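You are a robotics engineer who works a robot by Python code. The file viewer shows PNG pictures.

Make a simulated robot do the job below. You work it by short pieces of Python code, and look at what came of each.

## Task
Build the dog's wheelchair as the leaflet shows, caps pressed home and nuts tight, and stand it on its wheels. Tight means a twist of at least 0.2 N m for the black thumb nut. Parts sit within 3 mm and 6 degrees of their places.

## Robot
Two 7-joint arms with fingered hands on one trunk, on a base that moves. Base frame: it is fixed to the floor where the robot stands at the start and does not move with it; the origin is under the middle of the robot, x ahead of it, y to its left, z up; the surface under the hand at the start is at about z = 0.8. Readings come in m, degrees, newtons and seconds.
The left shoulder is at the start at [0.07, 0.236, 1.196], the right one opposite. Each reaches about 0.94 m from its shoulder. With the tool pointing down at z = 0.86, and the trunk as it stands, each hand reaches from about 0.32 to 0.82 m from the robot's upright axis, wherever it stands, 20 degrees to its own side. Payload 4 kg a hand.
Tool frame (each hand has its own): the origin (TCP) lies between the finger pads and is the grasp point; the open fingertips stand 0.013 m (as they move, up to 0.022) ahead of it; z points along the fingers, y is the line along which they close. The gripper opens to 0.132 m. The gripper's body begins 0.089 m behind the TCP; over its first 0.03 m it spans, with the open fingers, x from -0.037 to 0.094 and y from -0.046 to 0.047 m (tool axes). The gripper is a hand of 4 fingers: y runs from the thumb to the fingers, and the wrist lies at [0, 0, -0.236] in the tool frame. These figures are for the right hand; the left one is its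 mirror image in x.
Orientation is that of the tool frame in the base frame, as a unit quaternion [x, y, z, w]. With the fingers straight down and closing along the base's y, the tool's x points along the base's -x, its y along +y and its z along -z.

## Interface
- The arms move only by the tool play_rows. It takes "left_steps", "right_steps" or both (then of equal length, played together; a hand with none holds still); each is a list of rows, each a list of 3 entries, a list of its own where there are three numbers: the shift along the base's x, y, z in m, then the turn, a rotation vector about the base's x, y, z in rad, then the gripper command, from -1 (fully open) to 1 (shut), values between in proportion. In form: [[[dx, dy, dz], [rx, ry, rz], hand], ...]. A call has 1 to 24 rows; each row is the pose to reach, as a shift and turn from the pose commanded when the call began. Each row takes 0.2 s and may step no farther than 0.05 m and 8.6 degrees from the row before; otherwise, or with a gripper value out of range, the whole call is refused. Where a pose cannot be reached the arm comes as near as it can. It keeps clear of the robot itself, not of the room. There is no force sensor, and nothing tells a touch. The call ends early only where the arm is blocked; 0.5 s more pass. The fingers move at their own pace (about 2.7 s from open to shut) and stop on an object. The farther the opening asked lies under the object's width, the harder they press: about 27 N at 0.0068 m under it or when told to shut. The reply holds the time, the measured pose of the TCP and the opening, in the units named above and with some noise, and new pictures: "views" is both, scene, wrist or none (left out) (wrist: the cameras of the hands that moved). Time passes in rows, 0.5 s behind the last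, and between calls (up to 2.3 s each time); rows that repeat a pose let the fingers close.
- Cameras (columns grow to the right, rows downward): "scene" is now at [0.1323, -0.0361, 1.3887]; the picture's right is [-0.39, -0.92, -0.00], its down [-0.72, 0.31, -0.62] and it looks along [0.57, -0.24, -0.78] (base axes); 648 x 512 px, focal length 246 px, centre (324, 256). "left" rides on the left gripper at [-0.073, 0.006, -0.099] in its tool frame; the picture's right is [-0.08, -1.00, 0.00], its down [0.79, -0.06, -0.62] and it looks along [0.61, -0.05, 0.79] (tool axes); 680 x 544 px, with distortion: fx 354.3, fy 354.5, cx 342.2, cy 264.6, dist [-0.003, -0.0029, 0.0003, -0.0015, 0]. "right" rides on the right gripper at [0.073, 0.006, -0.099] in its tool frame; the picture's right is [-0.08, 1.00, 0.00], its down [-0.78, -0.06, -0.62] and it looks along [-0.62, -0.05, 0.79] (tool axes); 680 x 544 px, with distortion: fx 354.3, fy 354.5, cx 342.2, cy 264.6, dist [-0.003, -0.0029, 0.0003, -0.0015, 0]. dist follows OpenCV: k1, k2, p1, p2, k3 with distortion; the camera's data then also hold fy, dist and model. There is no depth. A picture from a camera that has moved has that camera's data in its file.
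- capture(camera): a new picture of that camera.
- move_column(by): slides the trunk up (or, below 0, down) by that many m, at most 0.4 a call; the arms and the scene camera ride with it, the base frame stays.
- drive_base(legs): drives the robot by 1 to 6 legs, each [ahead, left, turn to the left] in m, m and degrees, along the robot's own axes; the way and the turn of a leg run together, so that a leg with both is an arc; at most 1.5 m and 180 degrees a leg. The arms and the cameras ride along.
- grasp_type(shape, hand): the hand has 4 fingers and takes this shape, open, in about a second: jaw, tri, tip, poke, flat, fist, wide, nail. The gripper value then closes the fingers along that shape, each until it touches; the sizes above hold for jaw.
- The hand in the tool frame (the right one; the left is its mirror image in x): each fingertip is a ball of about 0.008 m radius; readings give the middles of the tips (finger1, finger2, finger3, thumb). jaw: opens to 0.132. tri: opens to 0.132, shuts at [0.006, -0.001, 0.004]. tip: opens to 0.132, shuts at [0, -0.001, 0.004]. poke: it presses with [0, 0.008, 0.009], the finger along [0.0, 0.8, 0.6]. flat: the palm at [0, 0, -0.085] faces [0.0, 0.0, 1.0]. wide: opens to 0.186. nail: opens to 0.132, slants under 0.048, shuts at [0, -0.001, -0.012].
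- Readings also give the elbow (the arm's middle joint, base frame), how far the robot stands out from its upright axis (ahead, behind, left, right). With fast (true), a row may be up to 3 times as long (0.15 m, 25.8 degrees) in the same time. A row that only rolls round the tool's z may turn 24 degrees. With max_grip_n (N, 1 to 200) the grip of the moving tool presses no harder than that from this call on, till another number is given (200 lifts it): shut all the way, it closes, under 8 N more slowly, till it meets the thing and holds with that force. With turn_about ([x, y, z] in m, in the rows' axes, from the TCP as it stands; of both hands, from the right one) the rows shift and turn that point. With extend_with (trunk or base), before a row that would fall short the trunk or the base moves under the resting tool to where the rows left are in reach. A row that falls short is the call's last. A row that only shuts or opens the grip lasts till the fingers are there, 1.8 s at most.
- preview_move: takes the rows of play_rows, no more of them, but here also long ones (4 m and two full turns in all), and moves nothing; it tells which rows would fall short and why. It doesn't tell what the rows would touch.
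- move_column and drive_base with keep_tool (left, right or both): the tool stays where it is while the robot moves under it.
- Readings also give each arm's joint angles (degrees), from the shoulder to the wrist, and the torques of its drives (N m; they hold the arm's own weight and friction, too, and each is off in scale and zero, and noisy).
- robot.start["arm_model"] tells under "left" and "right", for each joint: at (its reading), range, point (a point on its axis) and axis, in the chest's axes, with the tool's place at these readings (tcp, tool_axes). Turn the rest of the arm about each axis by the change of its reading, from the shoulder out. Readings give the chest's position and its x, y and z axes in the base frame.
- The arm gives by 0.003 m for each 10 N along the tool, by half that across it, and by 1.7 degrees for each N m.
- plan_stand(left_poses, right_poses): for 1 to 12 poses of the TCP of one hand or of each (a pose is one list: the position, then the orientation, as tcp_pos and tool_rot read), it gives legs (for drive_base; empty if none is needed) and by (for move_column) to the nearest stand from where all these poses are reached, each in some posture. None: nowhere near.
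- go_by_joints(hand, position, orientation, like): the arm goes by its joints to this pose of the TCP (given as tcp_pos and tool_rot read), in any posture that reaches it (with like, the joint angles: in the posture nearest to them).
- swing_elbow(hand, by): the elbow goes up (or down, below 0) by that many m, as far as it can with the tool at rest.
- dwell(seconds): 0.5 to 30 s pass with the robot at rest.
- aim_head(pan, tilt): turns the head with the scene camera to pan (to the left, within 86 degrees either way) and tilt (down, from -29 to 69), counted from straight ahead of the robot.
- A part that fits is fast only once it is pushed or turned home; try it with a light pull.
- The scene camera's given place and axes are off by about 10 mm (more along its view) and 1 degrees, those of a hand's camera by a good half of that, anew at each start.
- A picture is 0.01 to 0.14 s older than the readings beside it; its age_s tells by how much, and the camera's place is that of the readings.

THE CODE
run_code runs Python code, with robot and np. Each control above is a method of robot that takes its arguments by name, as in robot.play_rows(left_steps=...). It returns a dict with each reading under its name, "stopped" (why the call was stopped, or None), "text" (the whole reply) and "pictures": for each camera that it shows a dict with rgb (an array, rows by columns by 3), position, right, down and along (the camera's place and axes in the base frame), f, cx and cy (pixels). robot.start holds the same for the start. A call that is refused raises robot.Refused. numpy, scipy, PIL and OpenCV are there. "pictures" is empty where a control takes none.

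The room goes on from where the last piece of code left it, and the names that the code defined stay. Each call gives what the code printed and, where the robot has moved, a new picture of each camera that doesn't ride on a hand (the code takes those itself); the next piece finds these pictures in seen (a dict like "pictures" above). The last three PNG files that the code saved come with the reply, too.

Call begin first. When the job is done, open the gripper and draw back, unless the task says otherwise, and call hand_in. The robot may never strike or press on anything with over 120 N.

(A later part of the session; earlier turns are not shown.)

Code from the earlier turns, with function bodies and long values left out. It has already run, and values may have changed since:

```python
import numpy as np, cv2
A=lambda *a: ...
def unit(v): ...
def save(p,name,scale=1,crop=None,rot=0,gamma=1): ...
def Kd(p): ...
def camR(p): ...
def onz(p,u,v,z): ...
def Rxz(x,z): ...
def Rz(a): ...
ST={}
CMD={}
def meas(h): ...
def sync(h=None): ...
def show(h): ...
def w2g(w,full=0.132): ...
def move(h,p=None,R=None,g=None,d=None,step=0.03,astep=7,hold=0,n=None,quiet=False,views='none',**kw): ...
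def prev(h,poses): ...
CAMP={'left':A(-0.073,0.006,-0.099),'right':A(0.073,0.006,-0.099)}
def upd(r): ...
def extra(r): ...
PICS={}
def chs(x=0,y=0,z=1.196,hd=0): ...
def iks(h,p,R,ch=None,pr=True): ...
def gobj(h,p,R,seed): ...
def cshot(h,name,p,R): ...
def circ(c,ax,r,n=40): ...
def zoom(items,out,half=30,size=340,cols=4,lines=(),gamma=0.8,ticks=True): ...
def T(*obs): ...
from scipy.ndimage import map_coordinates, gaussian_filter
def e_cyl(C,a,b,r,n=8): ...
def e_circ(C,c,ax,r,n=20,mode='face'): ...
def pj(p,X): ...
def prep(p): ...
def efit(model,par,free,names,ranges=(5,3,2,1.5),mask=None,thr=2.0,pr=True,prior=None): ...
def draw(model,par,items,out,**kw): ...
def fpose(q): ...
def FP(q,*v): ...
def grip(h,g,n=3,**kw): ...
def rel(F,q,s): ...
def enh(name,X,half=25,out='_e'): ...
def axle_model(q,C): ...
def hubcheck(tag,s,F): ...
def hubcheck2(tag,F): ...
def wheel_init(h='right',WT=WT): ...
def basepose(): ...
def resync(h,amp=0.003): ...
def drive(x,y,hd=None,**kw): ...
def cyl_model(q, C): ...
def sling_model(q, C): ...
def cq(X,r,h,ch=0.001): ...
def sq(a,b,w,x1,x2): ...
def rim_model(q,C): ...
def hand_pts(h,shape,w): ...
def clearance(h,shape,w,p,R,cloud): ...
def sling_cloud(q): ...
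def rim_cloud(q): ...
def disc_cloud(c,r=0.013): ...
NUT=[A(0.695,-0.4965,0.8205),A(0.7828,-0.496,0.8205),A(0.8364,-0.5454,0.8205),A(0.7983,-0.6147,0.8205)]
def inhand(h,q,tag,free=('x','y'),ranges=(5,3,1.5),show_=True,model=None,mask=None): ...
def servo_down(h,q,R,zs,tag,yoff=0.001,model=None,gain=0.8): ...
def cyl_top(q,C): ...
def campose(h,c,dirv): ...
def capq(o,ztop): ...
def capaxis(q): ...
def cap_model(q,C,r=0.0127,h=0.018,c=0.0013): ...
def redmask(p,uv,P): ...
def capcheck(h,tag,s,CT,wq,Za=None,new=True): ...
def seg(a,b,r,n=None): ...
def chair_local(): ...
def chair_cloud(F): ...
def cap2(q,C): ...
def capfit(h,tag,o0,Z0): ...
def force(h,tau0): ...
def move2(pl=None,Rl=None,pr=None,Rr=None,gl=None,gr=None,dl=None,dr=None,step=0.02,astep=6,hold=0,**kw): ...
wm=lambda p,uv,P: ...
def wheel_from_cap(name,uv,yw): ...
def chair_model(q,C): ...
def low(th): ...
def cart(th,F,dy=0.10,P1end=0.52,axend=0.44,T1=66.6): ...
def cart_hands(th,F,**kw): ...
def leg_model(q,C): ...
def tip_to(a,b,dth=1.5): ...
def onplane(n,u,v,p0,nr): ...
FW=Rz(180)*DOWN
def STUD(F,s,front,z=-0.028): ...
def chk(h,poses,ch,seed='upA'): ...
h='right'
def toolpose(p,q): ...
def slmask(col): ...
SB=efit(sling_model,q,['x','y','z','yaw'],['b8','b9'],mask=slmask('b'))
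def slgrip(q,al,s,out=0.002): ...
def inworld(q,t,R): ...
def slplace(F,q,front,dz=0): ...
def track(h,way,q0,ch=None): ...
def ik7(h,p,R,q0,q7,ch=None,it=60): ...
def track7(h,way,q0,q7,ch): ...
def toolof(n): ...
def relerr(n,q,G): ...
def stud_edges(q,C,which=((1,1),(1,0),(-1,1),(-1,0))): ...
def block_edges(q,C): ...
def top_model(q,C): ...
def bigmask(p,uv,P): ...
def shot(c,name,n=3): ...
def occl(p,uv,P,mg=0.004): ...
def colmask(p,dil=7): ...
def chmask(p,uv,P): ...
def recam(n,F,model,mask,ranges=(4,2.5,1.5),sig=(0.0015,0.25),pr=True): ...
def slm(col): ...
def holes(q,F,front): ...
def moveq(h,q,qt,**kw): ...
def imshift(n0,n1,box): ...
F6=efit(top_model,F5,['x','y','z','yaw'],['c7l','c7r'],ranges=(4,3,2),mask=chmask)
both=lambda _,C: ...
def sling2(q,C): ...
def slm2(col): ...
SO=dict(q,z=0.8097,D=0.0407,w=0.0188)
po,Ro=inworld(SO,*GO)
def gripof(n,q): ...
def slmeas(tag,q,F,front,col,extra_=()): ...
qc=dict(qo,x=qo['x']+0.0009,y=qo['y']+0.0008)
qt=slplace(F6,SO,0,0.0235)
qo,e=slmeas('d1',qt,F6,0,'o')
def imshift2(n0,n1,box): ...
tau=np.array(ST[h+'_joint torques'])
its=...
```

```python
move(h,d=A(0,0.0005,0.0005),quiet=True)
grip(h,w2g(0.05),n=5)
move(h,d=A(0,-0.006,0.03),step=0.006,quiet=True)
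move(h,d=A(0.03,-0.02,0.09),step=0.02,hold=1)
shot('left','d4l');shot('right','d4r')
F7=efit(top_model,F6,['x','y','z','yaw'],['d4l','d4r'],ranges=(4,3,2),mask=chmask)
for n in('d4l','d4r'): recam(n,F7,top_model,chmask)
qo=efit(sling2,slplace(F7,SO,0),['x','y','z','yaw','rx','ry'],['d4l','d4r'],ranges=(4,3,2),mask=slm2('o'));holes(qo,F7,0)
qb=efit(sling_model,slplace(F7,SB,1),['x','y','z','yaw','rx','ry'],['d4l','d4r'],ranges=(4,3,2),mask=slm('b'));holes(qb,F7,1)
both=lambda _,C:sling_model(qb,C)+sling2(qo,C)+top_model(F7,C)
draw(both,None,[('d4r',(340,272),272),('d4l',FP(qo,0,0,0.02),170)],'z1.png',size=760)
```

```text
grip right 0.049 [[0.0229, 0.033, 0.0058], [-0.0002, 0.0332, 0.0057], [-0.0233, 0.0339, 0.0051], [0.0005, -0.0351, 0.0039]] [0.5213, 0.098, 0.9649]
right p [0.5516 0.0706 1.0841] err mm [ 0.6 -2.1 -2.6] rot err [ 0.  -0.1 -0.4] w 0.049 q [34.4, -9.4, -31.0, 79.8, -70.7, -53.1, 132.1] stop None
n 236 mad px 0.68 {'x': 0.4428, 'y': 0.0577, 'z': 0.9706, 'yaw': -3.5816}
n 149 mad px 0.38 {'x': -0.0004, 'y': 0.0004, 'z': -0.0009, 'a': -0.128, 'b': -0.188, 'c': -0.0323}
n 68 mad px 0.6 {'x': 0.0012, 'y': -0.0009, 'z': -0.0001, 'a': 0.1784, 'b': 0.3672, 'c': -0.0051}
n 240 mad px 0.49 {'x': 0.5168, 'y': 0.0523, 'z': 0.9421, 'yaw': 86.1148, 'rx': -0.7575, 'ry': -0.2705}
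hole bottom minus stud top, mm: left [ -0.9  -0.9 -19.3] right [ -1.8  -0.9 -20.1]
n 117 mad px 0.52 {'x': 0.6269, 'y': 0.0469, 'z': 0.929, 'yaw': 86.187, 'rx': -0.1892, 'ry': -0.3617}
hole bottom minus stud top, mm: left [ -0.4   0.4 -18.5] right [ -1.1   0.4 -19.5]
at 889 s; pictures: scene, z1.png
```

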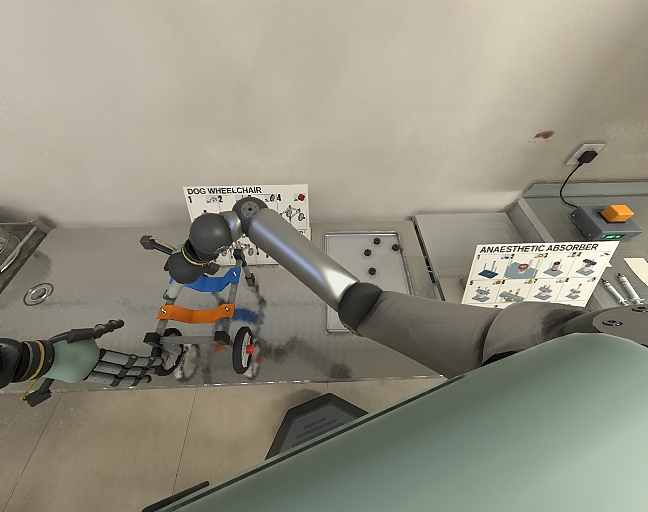

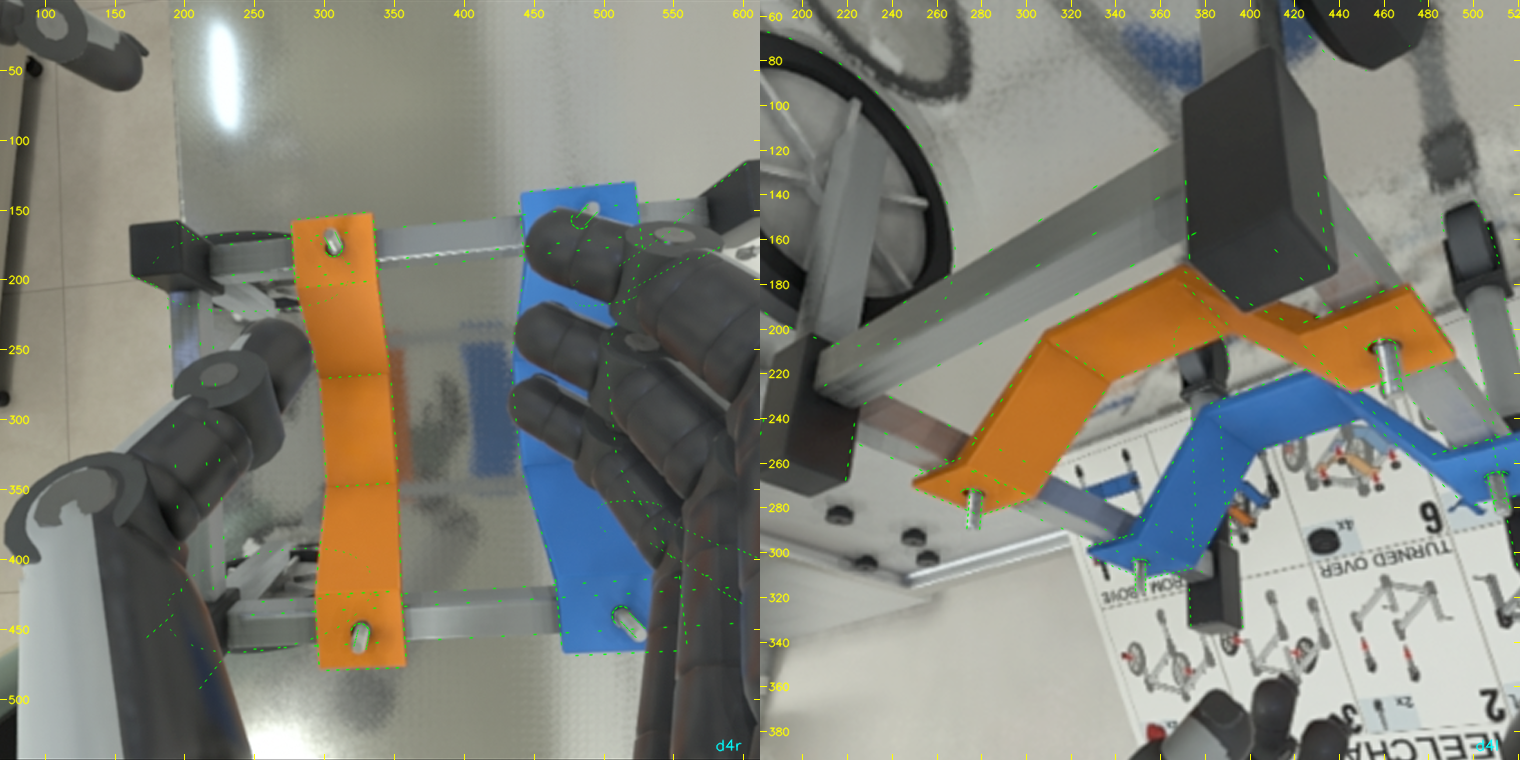

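```python
move('left',d=A(0.02,0.10,0.10),step=0.03)
move(h,p=A(0.66,-0.10,1.14),R=Rz(70)*Ro,step=0.03)
gobj('right',A(0.68,-0.42,1.12),Rz(-90)*FW,'upA')
r=upd(robot.move_column(by=-0.205,keep_tool='left'));print(extra(r),r['stopped']);sync();print(ST['chest position']);show('left');show('right')
```

```text
left p [0.4321 0.2357 1.1526] err mm [ 0.4 -0.5 -2.2] rot err [-0.2  0.1  0.4] w 0.1321 q [82.1, 89.2, -82.9, 111.2, -66.6, 14.6, -36.3] stop None
right p [ 0.6609 -0.0992  1.1378] err mm [ 0.9  0.8 -2.2] rot err [-0.2  0.3  0. ] w 0.049 q [42.7, 19.2, -35.5, 101.1, -76.1, -41.3, 166.6] stop None
ik [ 108.   46. -119.   98.  -72.   10.  -24.] 0.0 12
[]
right p [ 0.6793 -0.4202  1.1196] err mm [-0.7 -0.2 -0.4] rot err [-0.   0.3 -0.2] w 0.049 q [110.6, 44.6, -122.9, 99.3, -69.8, 11.6, -22.6] stop None
['left hand out of reach, approached as far as the arm can: row 1'] None
[0.0874, -0.2744, 1.3528]
left p [0.4317 0.236  1.155 ] err mm [0. 0. 0.] rot err [0. 0. 0.] w 0.1321 q [92.4, 87.7, -76.2, 110.6, -81.7, 20.2, -33.7] stop None
right p [ 0.6789 -0.4214  1.0278] err mm [0. 0. 0.] rot err [0. 0. 0.] w 0.049 q [110.9, 44.6, -123.3, 99.4, -69.7, 11.7, -22.6] stop None
at 899 s; pictures: scene
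```

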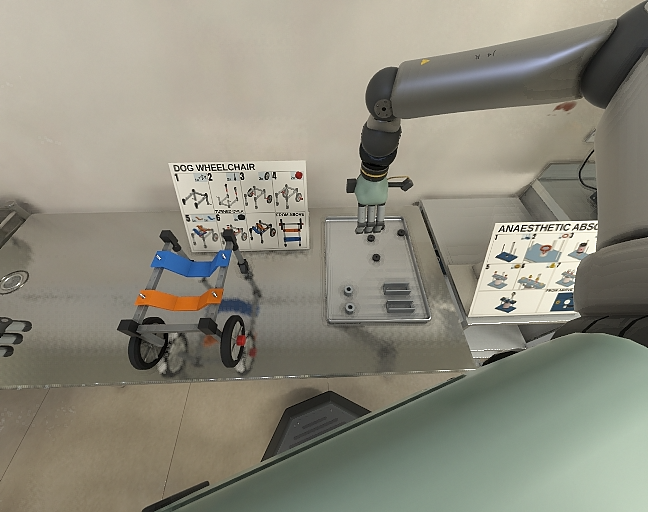

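```python
RLh=Rxz(A(0,0,-1),A(0.45,-0.9,-0.25))
p=A(0.54,0.17,1.27);iks('left',p,RLh)
gobj('left',p,RLh,[76,65,-74,69,-68,83,111])
r=upd(robot.move_column(by=-0.115));print(extra(r),r['stopped']);sync();print(ST['chest position']);show('left');show('right')
resync('right')
```

```text
cur [ 70.  77. -60.  89. -50.  61. 142.] margin 34 elbow [0.1  0.32 1.33]
   upC [-38. 107.  21.  93.  13.  65. 179.] margin 28 elbow [0.1  0.31 1.42]
ik [ 69.  77. -59.  89. -51.  61. 141.] 0.0 33
[]
left p [0.5404 0.1702 1.2693] err mm [ 0.4  0.2 -0.7] rot err [-0.2  0.2  0.1] w 0.1321 q [67.6, 77.6, -57.3, 88.8, -51.6, 61.0, 141.0] stop None
[] None
[0.0862, -0.2751, 1.2385]
left p [0.5391 0.1704 1.1551] err mm [0. 0. 0.] rot err [0. 0. 0.] w 0.1321 q [68.2, 77.6, -58.0, 88.8, -51.2, 61.1, 141.2] stop None
right p [ 0.679  -0.4201  0.9129] err mm [0. 0. 0.] rot err [0. 0. 0.] w 0.049 q [110.8, 44.6, -123.2, 99.4, -69.7, 11.7, -22.5] stop None
resync right [ 1.1 -0.9 -0.2]
at 909 s; pictures: scene
```

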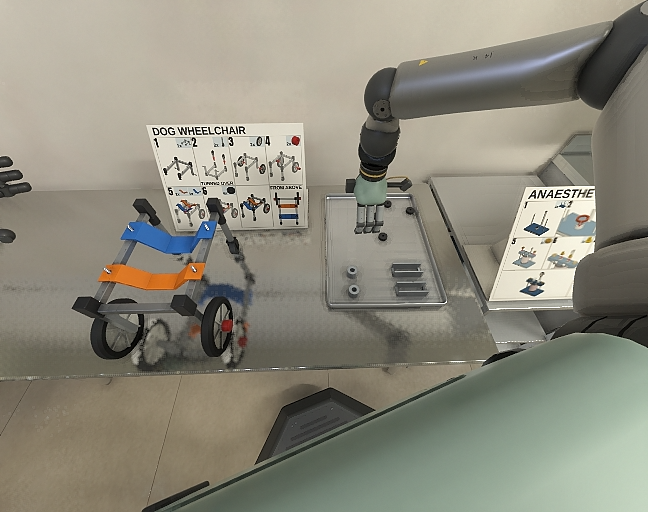

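```python
n0=NUT[0]
move(h,p=n0+A(0,0,0.07),R=Rz(-90)*FW,g=w2g(0.06),quiet=True)
cshot(h,'n0',n0+A(0,-0.045,0.022),Rz(-90)*FW)
cshot(h,'n1',n0+A(0,-0.015,0.022),Rz(-90)*FW)
move(h,p=n0+A(0,0,0.035),R=Rz(-135)*FW,quiet=True)
cshot(h,'n2',n0+A(-0.015,0,0.022),Rz(-180)*FW)
zoom([(n,n0-A(0,0,0.006),50) for n in('n0','n1','n2')],'z1.png',size=520,gamma=0.6)
```

```text
right p [ 0.6938 -0.5413  0.8412] err mm [-1.2  0.2 -1.3] rot err [-0.2 -0.2 -0. ] w 0.0589 q [105.5, 56.5, -127.8, 93.0, -64.8, 6.9, -39.8] stop None
right p [ 0.6962 -0.5094  0.8427] err mm [1.2 2.1 0.2] rot err [-0.2 -0.2 -0. ] w 0.0589 q [103.5, 53.6, -124.0, 93.2, -66.4, 6.3, -36.5] stop None
right p [ 0.6809 -0.4965  0.8435] err mm [0.9 0.  1. ] rot err [-0.3  0.1  0. ] w 0.0589 q [93.6, 55.9, -109.5, 95.1, -73.5, 0.3, 53.7] stop None
at 917 s; pictures: scene, z1.png
```

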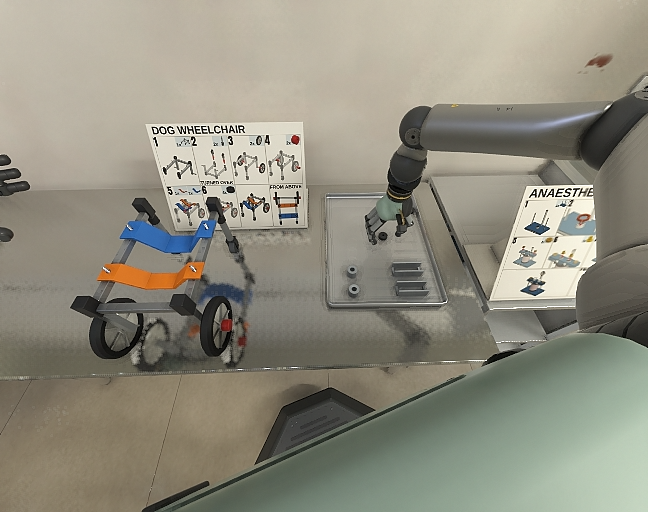

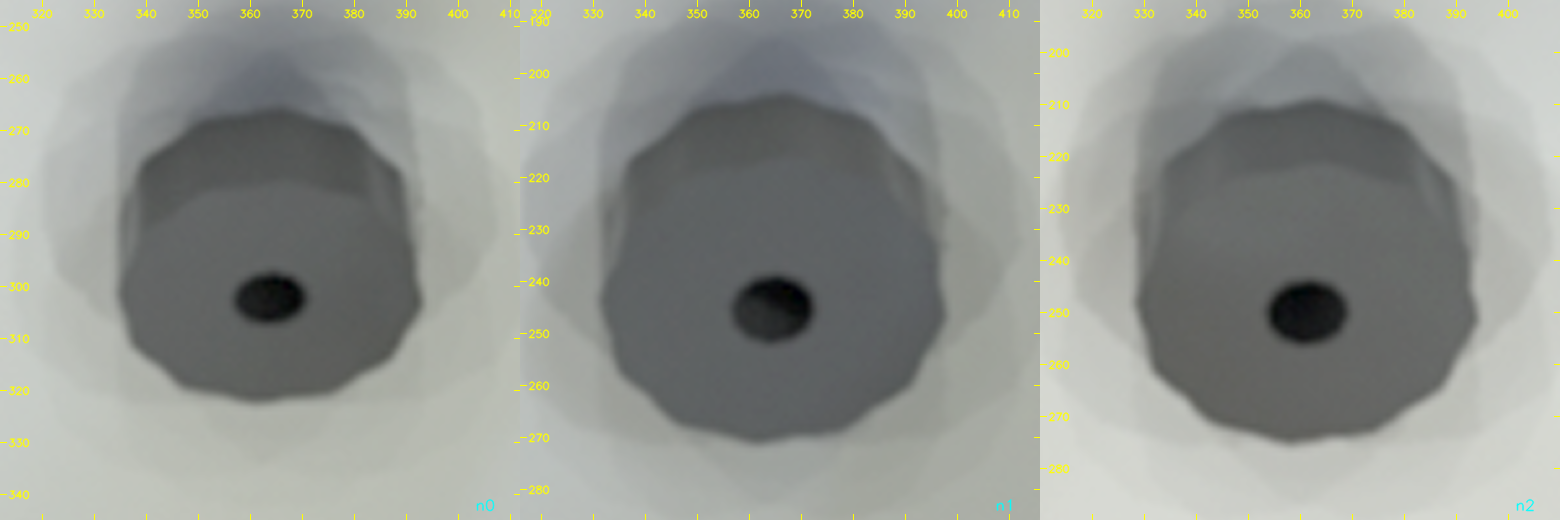

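```python
src='''
def nut_model(q,C):
    # origin: middle of the top face; z up
    o,M=fpose(q);Z=M[:,2];r=q['r'];t=q['t'];es=[]
    n=48;a=np.arange(n)*2*np.pi/n+0.04
    rr_=r*(1-q['lb']*(1-np.abs(((a*6/np.pi)%1)*2-1))**0.7) # lobes at multiples of 30 degrees
    rad=np.outer(np.cos(a),M[:,0])+np.outer(np.sin(a),M[:,1]);Tg=np.cross(Z,rad)
    Pt=o+rad*rr_[:,None];Pb=Pt-Z*t;near=((C-Pt)*rad).sum(1)>0
    above=(C-o)@Z>0;below=(C-o)@Z<-t
    es.append((Pt,Tg,(~near if above else near)|(near&bool(q.get('crease',0)))))
    es.append((Pb,Tg,~near if below else near))
    es+=e_cyl(C,o-Z*0.002,o-Z*(t-0.002),r*(1-q['lb']*0.3),3)
    Ph,Th,v=e_circ(C,o,Z,q['rh'],20,'all')[0]
    es.append((Ph,Th,v&(unit(C-o)@Z>0.35)&bool(q.get('hole',1))))
    return es
'''
open('lib21.py','w').write(src);exec(src)
X=T(('n0',363.8,302.3),('n1',364.6,245.3),('n2',361.3,250))
best=None
for yaw in(0,8,15,23):
    q=dict(x=X[0],y=X[1],z=X[2],rx=0,ry=0,yaw=yaw,r=0.0135,t=0.009,lb=0.04,rh=0.0032)
    q=efit(nut_model,q,['x','y','z','yaw','r','t','lb','rh'],['n0','n1','n2'],ranges=(3,2,1.5))
draw(nut_model,q,[(n,n0-A(0,0,0.004),45) for n in('n0','n1','n2')],'z1.png',size=520,gamma=0.6)
```

```text
[ 0.6954 -0.4966  0.8205] [[-2.4, 1.7], [1.7, -0.9], [-0.7, -1.3]]
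n 115 mad px 0.69 {'x': 0.6954, 'y': -0.4966, 'z': 0.8205, 'yaw': -0.0121, 'r': 0.0135, 't': 0.009, 'lb': 0.04, 'rh': 0.0032}
n 117 mad px 0.72 {'x': 0.6954, 'y': -0.4966, 'z': 0.8205, 'yaw': 8.0, 'r': 0.0135, 't': 0.009, 'lb': 0.04, 'rh': 0.0032}
n 118 mad px 0.72 {'x': 0.6954, 'y': -0.4966, 'z': 0.8205, 'yaw': 15.0, 'r': 0.0135, 't': 0.009, 'lb': 0.04, 'rh': 0.0032}
n 119 mad px 0.71 {'x': 0.6954, 'y': -0.4966, 'z': 0.8205, 'yaw': 23.0, 'r': 0.0135, 't': 0.009, 'lb': 0.04, 'rh': 0.0032}
at 917 s; pictures: z1.png
```

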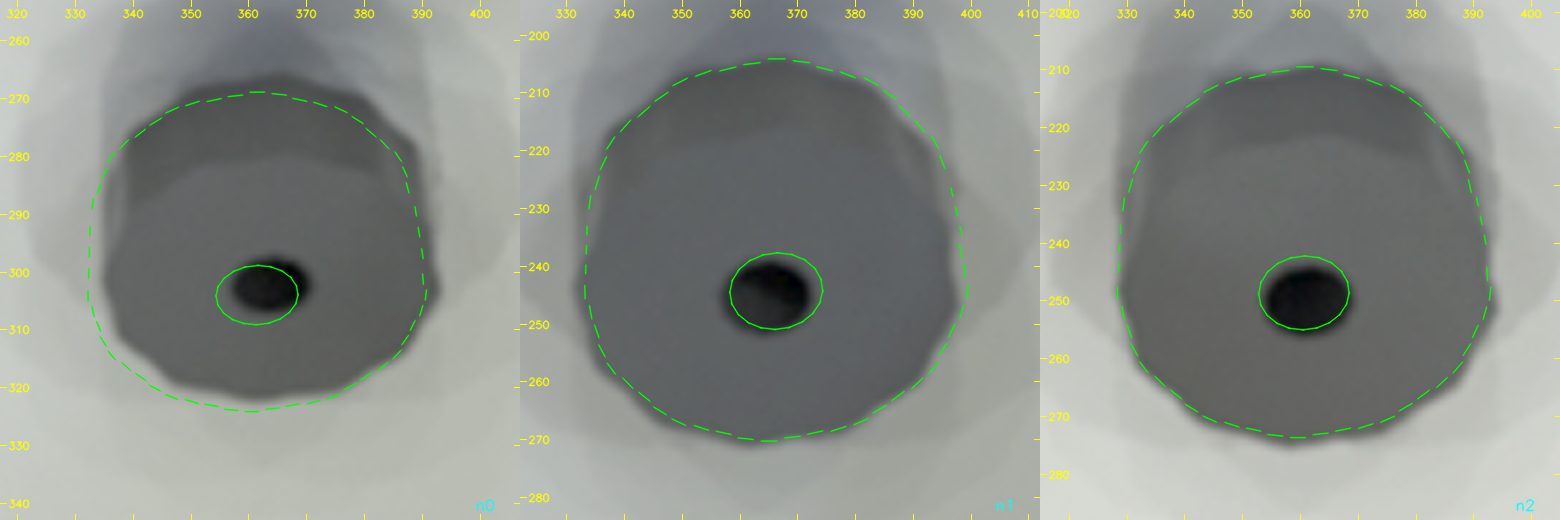

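```python
NQ=dict(x=0,y=0,z=0.8205,rx=0,ry=0,yaw=0,r=0.0133,t=0.0095,lb=0.0,rh=0.0031)
def nutmask(p,uv,P): return occl(p,uv,P,0.002)
def nutfit(n,q,free=('x','y'),ranges=(6,3,1.5)):
    q=efit(nut_model,q,list(free),[n],ranges=ranges,mask=nutmask,pr=False);pt,Rt=toolof(n);o,M=fpose(q)
    return q,Rt.inv().apply(o-pt),Rt.inv().apply(-M[:,2])
def lobes(n,q):
    p=PICS[n];prep(p);o,M=fpose(q);a=np.radians(np.arange(0,360,2.));rad=np.c_[np.cos(a),np.sin(a),0*a]
    far=((p['position']-(o+rad*0.013))*rad).sum(1)<-0.005;rs=np.arange(0.0115,0.0150,0.0001);out=[]
    for k in np.where(far)[0]:
        uv=pj(p,o+rs[:,None]*rad[k]);g=map_coordinates(p['_g'][1],[uv[:,1],uv[:,0]],order=1);d=np.gradient(g)**2;out.append((d*rs).sum()/d.sum())
    out=np.array(out);aa=a[far];B=np.c_[np.ones_like(aa),np.cos(aa),np.sin(aa),np.cos(12*aa),np.sin(12*aa)];c=np.linalg.lstsq(B,out,rcond=None)[0]
    return np.degrees(np.arctan2(c[4],c[3]))/12,np.hypot(c[3],c[4]),c[0]
for n in('n0','n1','n2'):
    q,t,z=nutfit(n,dict(NQ,x=0.6954,y=-0.4966));print(n,q['x'],q['y'],t,lobes(n,q))
    q,t,z=nutfit(n,q,('x','y','r','t'));print('   ',q['r'],q['t'])
```

```text
n0 0.6942301829778105 -0.4976917280772204 [-0.0424 -0.0009  0.0209] (np.float64(-8.700376962009825), np.float64(0.00021951537285112572), np.float64(0.013201577838279958))
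    0.013182025785089832 0.00978175501076994
n1 0.6960958113220854 -0.49622390811344513 [-0.0118  0.0008  0.022 ] (np.float64(-8.878926714859618), np.float64(0.00022034849189251867), np.float64(0.013299965385416475))
    0.013278606162089625 0.00987884131783669
n2 0.6959394678486643 -0.49629544883281196 [-0.0154 -0.0005  0.024 ] (np.float64(-9.310895113331048), np.float64(0.00022452420762326803), np.float64(0.013457231892638881))
    0.013493607435510263 0.009975448067607359
at 917 s; pictures: none, as the robot has not moved
```

```python
NQ.update(t=0.0099)
def nutpick(X,psi,tag,zg=0.8203,w=0.044,F=12):
    h='right';R=Rz(psi)*FW;off=R.apply(A(0,-0.0008,0));q=dict(NQ,x=X[0],y=X[1])
    move(h,p=A(X[0],X[1],0.85)-off,R=R,g=w2g(w),quiet=True,astep=8)
    move(h,p=A(X[0],X[1],0.837)-off,step=0.01,hold=2,quiet=True)
    tau=np.array(ST[h+'_joint torques'])
    for i,z in enumerate((0.826,zg,zg,zg)):
        shot(h,tag+str(i));q,t,_=nutfit(tag+str(i),q);e=t-A(0,-0.0008,0);zt=meas(h)[0][2];print(i,'nut in tool',np.round(t*1000,1),'z',zt,np.round(force(h,tau),1))
        if i>=2 and np.hypot(*e[:2])<0.0008: break
        d=R.apply(A(e[0],e[1],0))*0.85;move(h,p=A(CMD[h][0][0]+d[0],CMD[h][0][1]+d[1],z),step=0.006,hold=2,quiet=True)
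    grip(h,1,n=3,max_grip_n=F);shot(h,tag+'g')
    move(h,d=A(0,0,0.02),step=0.006,hold=1,quiet=True);shot(h,tag+'u');print(ST[h+'_gripper_width'],ST[h+'_fingertips'])
    zoom([(tag+str(i),(360,250),110),(tag+'g',(360,250),110),(tag+'u',(360,250),110)],'z1.png',size=500,gamma=0.6)
    return q
q=nutpick(A(0.6957,-0.4965),-84,'p0')
```

```text
0 nut in tool [-0.1 -0.6 17.2] z 0.8367 [0. 0. 0.]
1 nut in tool [ 1.4 -0.7  4.7] z 0.8265 [-0.3 -0.2  0.9]
2 nut in tool [ 0.  -0.9 -0.2] z 0.8198 [-0.1 -0.3  0.3]
grip right 0.0166 [[0.0226, 0.0081, 0.005], [-0.0008, 0.0207, 0.0047], [-0.0226, 0.0037, 0.0046], [-0.0006, -0.0229, 0.0025]] [0.6941, -0.4961, 0.8199]
0.011 [[0.0231, 0.0002, 0.0033], [0.0005, 0.0195, 0.0065], [-0.0233, -0.0036, 0.0022], [0.0002, -0.0183, 0.0024]]
at 926 s; pictures: scene, z1.png
```

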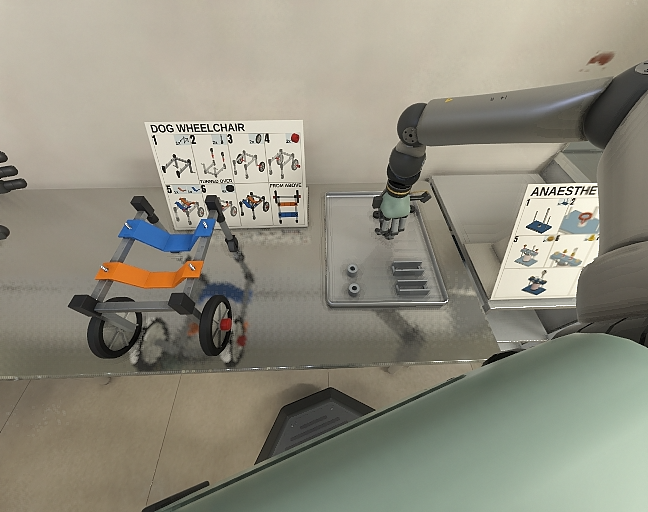

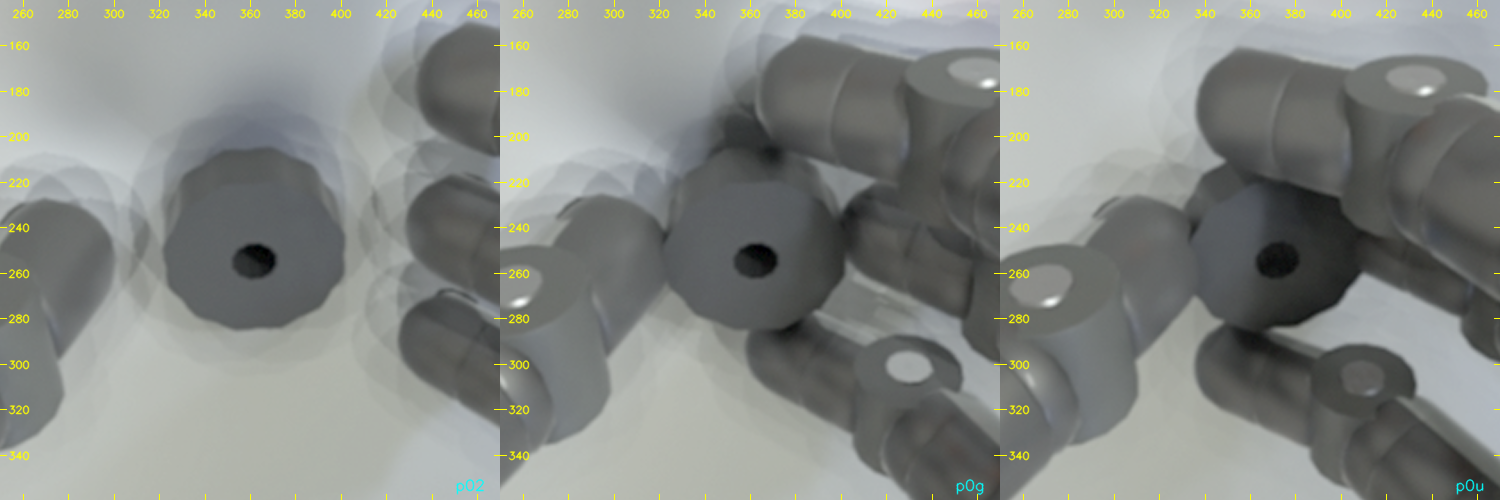

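```python
move(h,p=A(0.68,-0.45,1.09),step=0.03,hold=1);shot(h,'p0v');print(ST[h+'_gripper_width'],ST[h+'_fingertips'])
r=upd(robot.aim_head(pan=65,tilt=45));save(r['pictures']['scene'],'z2.png',scale=1.4)
upd(robot.aim_head(pan=-5,tilt=50))
zoom([('p0u',(360,250),110),('p0v',(360,250),110)],'z1.png',size=500,gamma=0.6)
chB=chs(0.094,0.19,1.24,-3.5)
def leftview(F,s,front,dist=0.165,dx=0.0,up=15,dz=0.006):
    o,M=fpose(F);Y=M[:,1];X=-M[:,0];st=STUD(F,s,front);c=st+Y*dist+X*dx+A(0,0,dz);d=unit((st-c)*A(1,1,0))
    z=d*np.cos(np.radians(up))+A(0,0,np.sin(np.radians(up)));R=Rxz(A(0,0,-1),z);return c-R.apply(CAMP['left']),R
for a in[(1,1),(1,0)]:
    p,R=leftview(F7,*a);print(p,clearance('left','jaw',0.02,p,R,chair_cloud(F7))[0]);iks('left',p,R,chB)
print(chk('right',[(STUD(F7,s,f)+A(0,0,dz),FW) for s in(1,-1) for f in(1,0) for dz in(0,0.09)],chB))
```

```text
right p [ 0.6825 -0.449   1.0919] err mm [2.5 1.  1.9] rot err [-0.1 -0.2  0.2] w 0.0082 q [138.7, 41.5, -133.4, 97.8, -78.2, 32.7, -35.3] stop None
0.0082 [[0.024, -0.0017, 0.0037], [0.0005, 0.0195, 0.0065], [-0.0224, -0.0054, 0.0018], [-0.0005, -0.0177, 0.0028]]
[0.6299 0.1818 0.9597] 0.028668523360996137
   cur [ 39.  40. -64.  80. -15.  61. 136.] margin 54 elbow [0.38 0.61 1.03]
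   upA [ 33.  34. -46.  76. -44.  57. 117.] margin 40 elbow [0.37 0.59 1.  ]
[0.5201 0.1886 0.9597] 0.028697340123537328
   cur [ 28.  51. -65. 101.  -7.  52. 134.] margin 43 elbow [0.32 0.67 1.03]
   hor [ 11.  38. -32.  99. -46.  47. 115.] margin 38 elbow [0.27 0.62 0.97]
['[117, 9, -118, 89, -67, 27, -104] m16', '[129, 7, -120, 87, -68, 40, -106] m16', '[121, 14, -113, 114, -64, 22, -85] m19', '[133, 15, -111, 112, -65, 35, -87] m18', '[119, 32, -121, 100, -71, 22, -119] m12', '[132, 29, -125, 97, -73, 34, -121] m10', '[124, 42, -119, 125, -71, 18, -104] m12', '[138, 40, -120, 123, -73, 32, -106] m10']
at 932 s; pictures: scene, z2.png, z1.png
```

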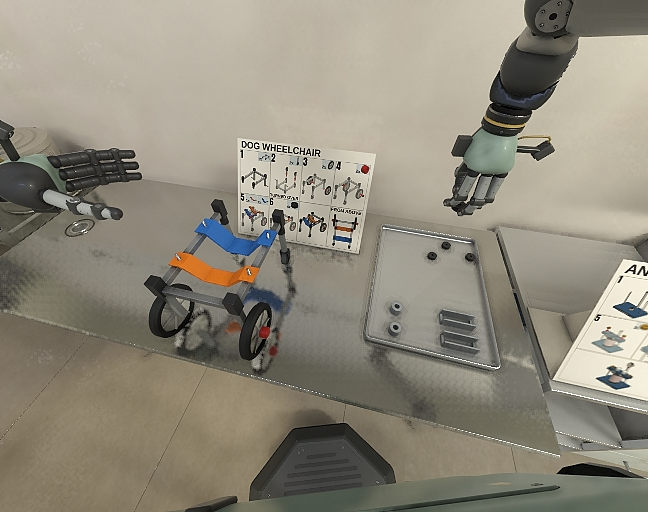

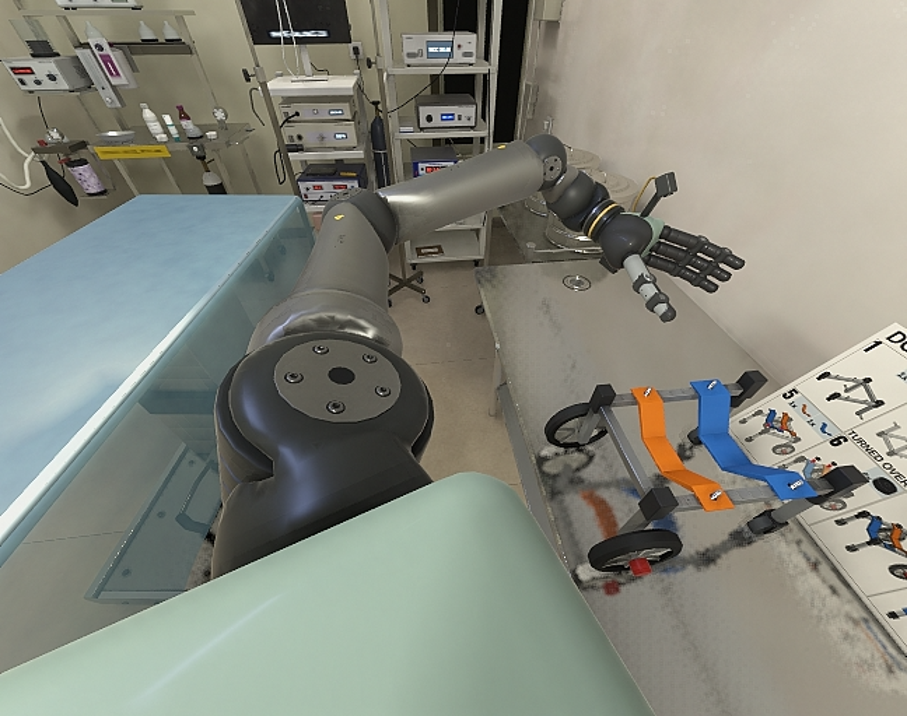

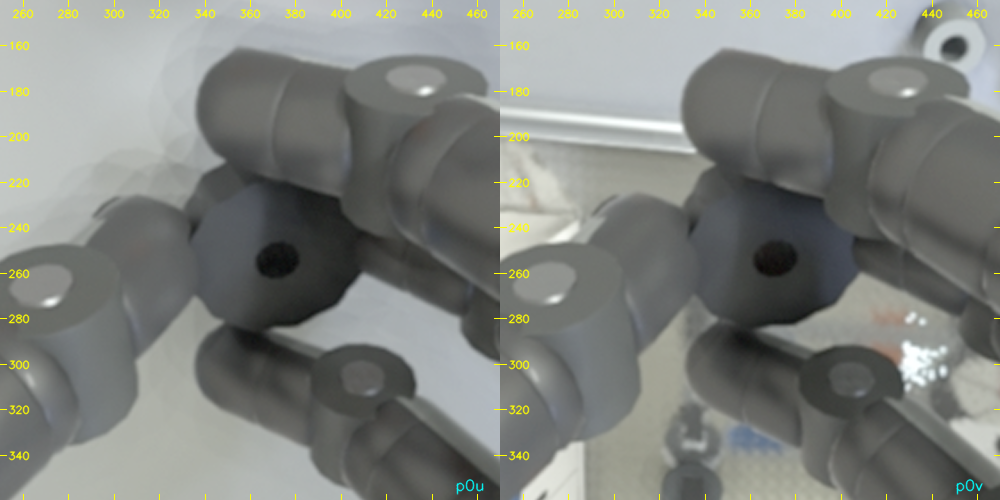

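```python
p=r['pictures']['scene']
for z in(0.75,0.85,0.95,1.05):
    print(z,[np.round(onz(p,u/1.4,v/1.4,z)[:2],2) for u,v in[(297,200),(240,275),(120,420),(3,545),(135,196)]])
print('floor',[np.round(onz(p,u/1.4,v/1.4,0.0)[:2],2) for u,v in[(203,452),(85,600),(190,603),(426,300),(480,310),(495,412)]])
print(ST['stands out'],ST['left_elbow'])
```

```text
0.75 [array([-0.32,  1.79]), array([-0.43,  1.07]), array([-0.55,  0.44]), array([-0.63,  0.18]), array([-1.18,  2.01])]
0.85 [array([-0.25,  1.5 ]), array([-0.35,  0.89]), array([-0.45,  0.35]), array([-0.51,  0.13]), array([-0.99,  1.69])]
0.95 [array([-0.18,  1.22]), array([-0.26,  0.71]), array([-0.35,  0.26]), array([-0.4 ,  0.07]), array([-0.79,  1.37])]
1.05 [array([-0.11,  0.93]), array([-0.18,  0.53]), array([-0.24,  0.17]), array([-0.29,  0.02]), array([-0.6 ,  1.06])]
floor [array([-0.85,  0.84]), array([-1.07,  0.3 ]), array([-0.7 ,  0.23]), array([0.32, 1.84]), array([0.66, 1.66]), array([0.54, 0.82])]
[0.642, 0.288, 0.634, 0.533] [0.1009, 0.3175, 1.2126]
at 932 s; pictures: none, as the robot has not moved
```

```python
drive(0.085,0.19)
b=A(*ST['chest position']);drive(b[0]-0.004,b[1],-3.5)
upd(robot.aim_head(pan=-15,tilt=45))
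show('left');show('right')
pL,RL=leftview(F7,1,1,dist=0.17)
prev('left',[(pL+A(0,0.10,0.14),RL),(pL+A(0,0.05,0.0),RL),(pL,RL)]);
```

```text
[] None [0.092, 0.1747, 14.8] [0.0948, 0.1753, 1.2319]
[] None [0.092, 0.1767, -3.4] [0.0948, 0.1746, 1.232]
left p [0.6644 0.4565 1.1542] err mm [-0.1 -0.4  0.2] rot err [0. 0. 0.] w 0.1321 q [69.1, 77.6, -58.2, 88.7, -51.7, 61.2, 141.4] stop None
right p [ 0.6072 -0.1759  1.0921] err mm [ 0.2 -0.4 -0.3] rot err [0. 0. 0.] w 0.0065 q [138.7, 41.6, -133.4, 98.0, -78.3, 32.6, -35.2] stop None
every row is in reach
left fingertips at the last pose, as now bent (base frame): [[0.704, 0.181, 0.984], [0.704, 0.175, 0.962], [0.704, 0.17, 0.94], [0.555, 0.187, 0.961]]
at 938 s; pictures: scene
```

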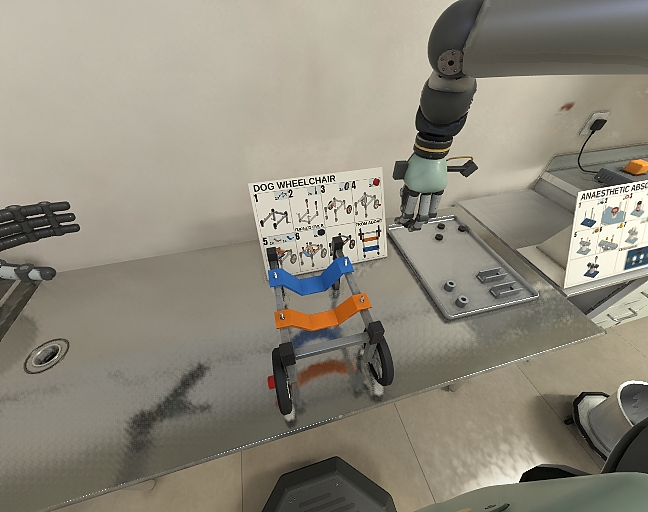

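```python
shot('right','p0w');print(ST['right_fingertips'])
move('left',p=pL+A(0,0.10,0.12),R=RL,g=w2g(0.03),step=0.03,astep=6)
move('left',p=pL+A(0,0.05,0.0),step=0.02,quiet=True);resync('left')
move('left',p=pL,step=0.015,hold=2);shot('left','e0l')
zoom([('p0v',(360,250),110),('p0w',(360,250),110)],'z1.png',size=400,gamma=0.6)
zoom([('e0l',(340,272),340)],'z2.png',size=900)
```

```text
[[0.0234, -0.003, 0.0031], [0.0001, 0.0196, 0.0055], [-0.0224, -0.0054, 0.0018], [0.0005, -0.0184, 0.0031]]
left p [0.6316 0.2867 1.0812] err mm [ 1.4 -0.   1.5] rot err [0.2 0.  0.1] w 0.0448 q [36.5, 58.0, -48.4, 94.4, -14.7, 64.3, 151.1] stop None
resync left [-0.3 -0.8 -0.3]
left p [0.6295 0.1857 0.9612] err mm [-0.7 -1.   1.5] rot err [0.1 0.  0.1] w 0.0305 q [38.8, 43.0, -63.2, 82.2, -14.1, 61.5, 137.1] stop None
at 946 s; pictures: scene, z1.png, z2.png
```

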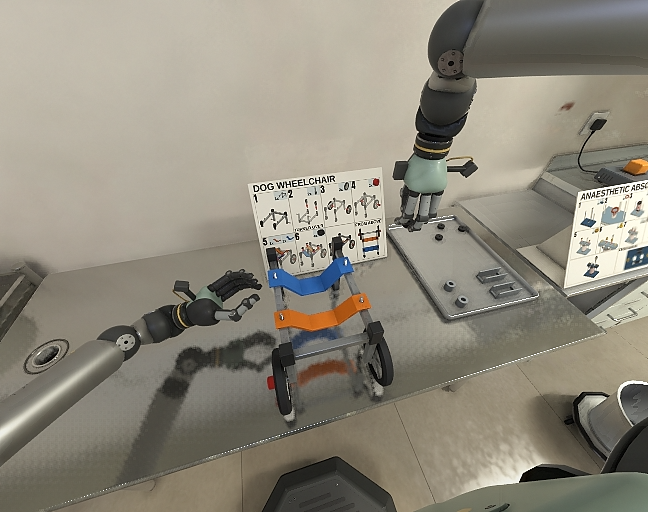

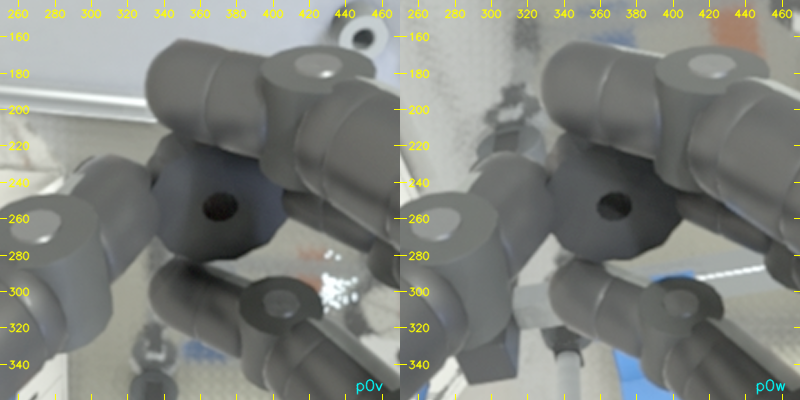

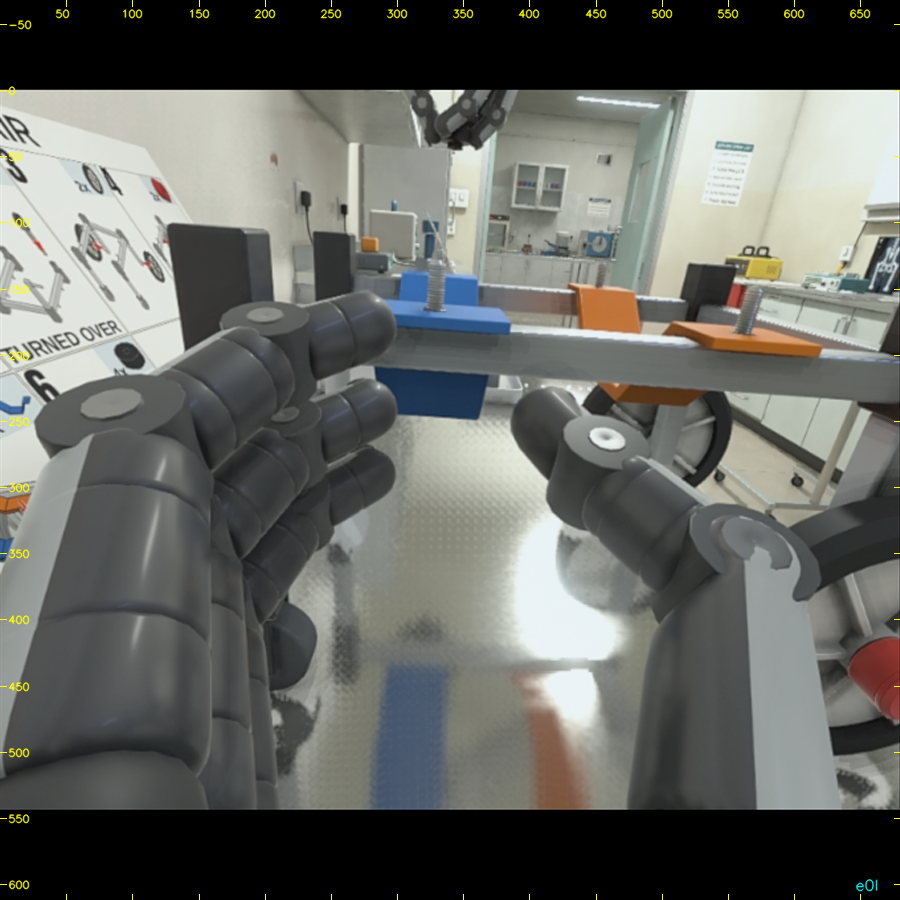

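```python
move('left',d=RL.apply(A(0,0,-0.012))+A(0,0.005,0),quiet=True)
RN=Rz(F7['yaw'])*FW
st=STUD(F7,1,1);print(st)
move(h,p=A(0.60,-0.05,1.09),R=Rz(-45)*RN,step=0.03,astep=7,quiet=True)
move(h,p=st+A(0,0,0.09),R=RN,step=0.03,astep=7);resync(h)
shot(h,'e1r')
move(h,p=st+A(0.0,0.001,0.04),step=0.015,hold=2);shot(h,'e2r');shot('left','e2l')
zoom([('e1r',(355,210),130),('e2r',(355,210),130),('e2l',st+A(0,0,0.012),75)],'z1.png',size=520,gamma=0.7,lines=[circ(st,(0,0,1),0.003,16)])
```

```text
[0.6327 0.131  0.9986]
right p [0.6316 0.1291 1.0854] err mm [-1.1 -1.9 -3.2] rot err [0.2 0.2 0. ] w 0.0065 q [133.0, 4.2, -124.2, 88.7, -60.5, 43.5, -96.9] stop None
resync right [-2.4 -1.6 -1.9]
right p [0.6347 0.1317 1.0399] err mm [ 2.  -0.3  1.3] rot err [-0.3 -0.4 -0.1] w 0.0065 q [128.3, 4.1, -124.6, 90.1, -58.4, 37.8, -94.8] stop None
at 956 s; pictures: scene, z1.png
```

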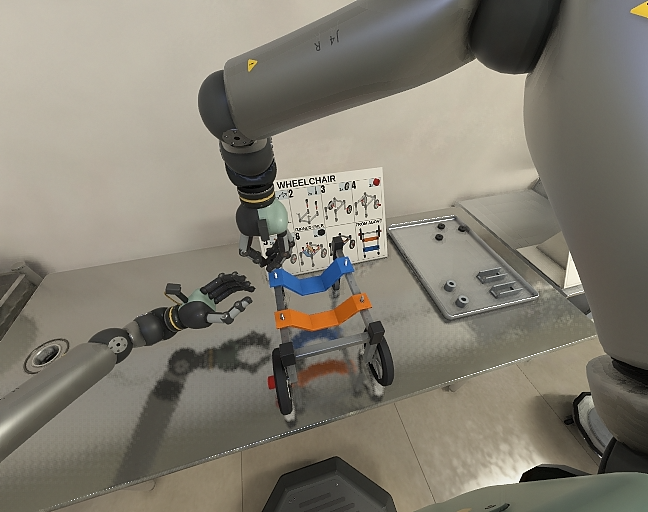

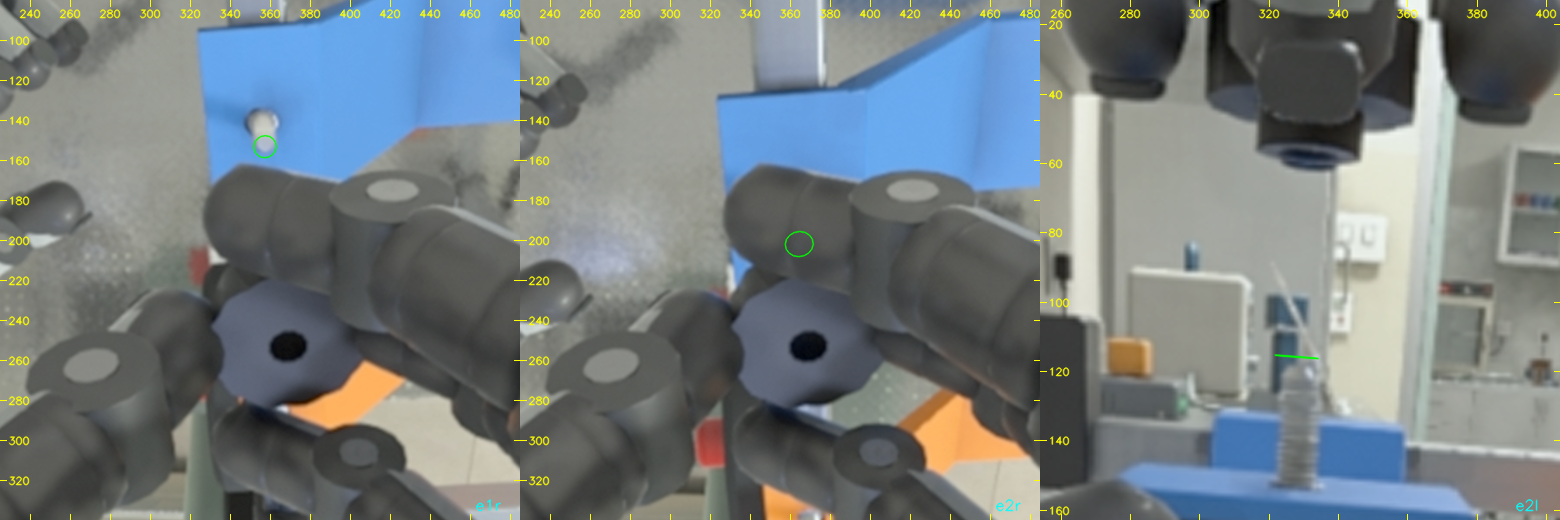

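```python
src='''
def collar_model(q,C):
    o,M=fpose(q);Z=M[:,2];H=q['H'];t=q['t']
    es=e_cyl(C,o-Z*(H-0.0035),o-Z*(H-0.0008),q['rc'],4)
    P,Tg,v=e_circ(C,o-Z*H,Z,q['rc'],24,'all')[0];d=unit((C-o)*A(1,1,0));k=(P-(o-Z*H))@d/q['rc']
    es.append((P,Tg,(k<-0.4) if (C-(o-Z*H))@Z<0 else (k>0.4)))
    return es
def stud_model(q,C):
    o=A(q['x'],q['y'],q['z']);return e_cyl(C,o-A(0,0,0.003),o-A(0,0,0.014),0.0028,10)
def holepx(n,uv0,r=11):
    """centre of the dark hole near uv0"""
    g=np.asarray(PICS[n]['rgb'],float).mean(2);u,v=uv0
    for i in range(3):
        u0,v0=int(round(u)),int(round(v));s=g[v0-r:v0+r+1,u0-r-2:u0+r+3];lo=np.percentile(s,5);hi=np.percentile(s,70)
        w=np.clip((lo+0.6*(hi-lo)-s)/(0.4*(hi-lo)),0,1);yy,xx=np.mgrid[v0-r:v0+r+1,u0-r-2:u0+r+3];u,v=(w*xx).sum()/w.sum(),(w*yy).sum()/w.sum()
    return u,v
def ontool(n,u,v,zt):
    pt,Rt=toolof(n);p=PICS[n];pos,Rm=p.get('pose0',(p['position'],camR(p)));K,d=Kd(p)
    k=cv2.undistortPoints(np.array([[[u,v]]],float),K,d)[0,0];dd=Rt.inv().apply(Rm@A(k[0],k[1],1));o=Rt.inv().apply(pos-pt)
    return o+dd*(zt-o[2])/dd[2]
'''
open('lib22.py','w').write(src);exec(src)
for n in('p02','p0g','p0u','p0v','p0w','e1r','e2r'):
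    uv=holepx(n,(366,254));print(n,np.round(uv,1),np.round(ontool(n,*uv,0)*1000,1))
pt,Rt=toolof('e2r');X=pt+Rt.apply(ontool('e2r',*holepx('e2r',(366,254)),0));print(X)
qn=dict(NQ,x=X[0],y=X[1],z=X[2],H=0.015,rc=0.007)
qn=efit(collar_model,qn,['x','z','rc'],['e2l'],ranges=(6,3,1.5))
qs=efit(stud_model,dict(x=st[0],y=st[1],z=st[2]),['x'],['e2l'],ranges=(3,1.5))
draw(lambda _,C:collar_model(qn,C)+stud_model(qs,C)+nut_model(qn,C),None,[('e2l',FP(qn,0,0,-0.01),40),('e2l',st,40),('e1r',st,40)],'z1.png',size=520,gamma=0.55)
```

```text
p02 [362.4 254.5] [-0.  -0.6  0. ]
p0g [363.1 254.4] [ 0.  -0.4  0. ]
p0u [372.3 254.5] [-0.3  2.7  0. ]
p0v [371.2 254.2] [-0.2  2.3  0. ]
p0w [369.4 251.9] [0.8 1.8 0. ]
e1r [369.  253.1] [0.4 1.6 0. ]
e2r [369.  253.1] [0.4 1.6 0. ]
[0.6352 0.1314 1.0392]
n 10 mad px 0.2 {'x': 0.6345, 'z': 1.04, 'rc': 0.0087}
n 18 mad px 0.29 {'x': 0.6319}
at 956 s; pictures: z1.png
```

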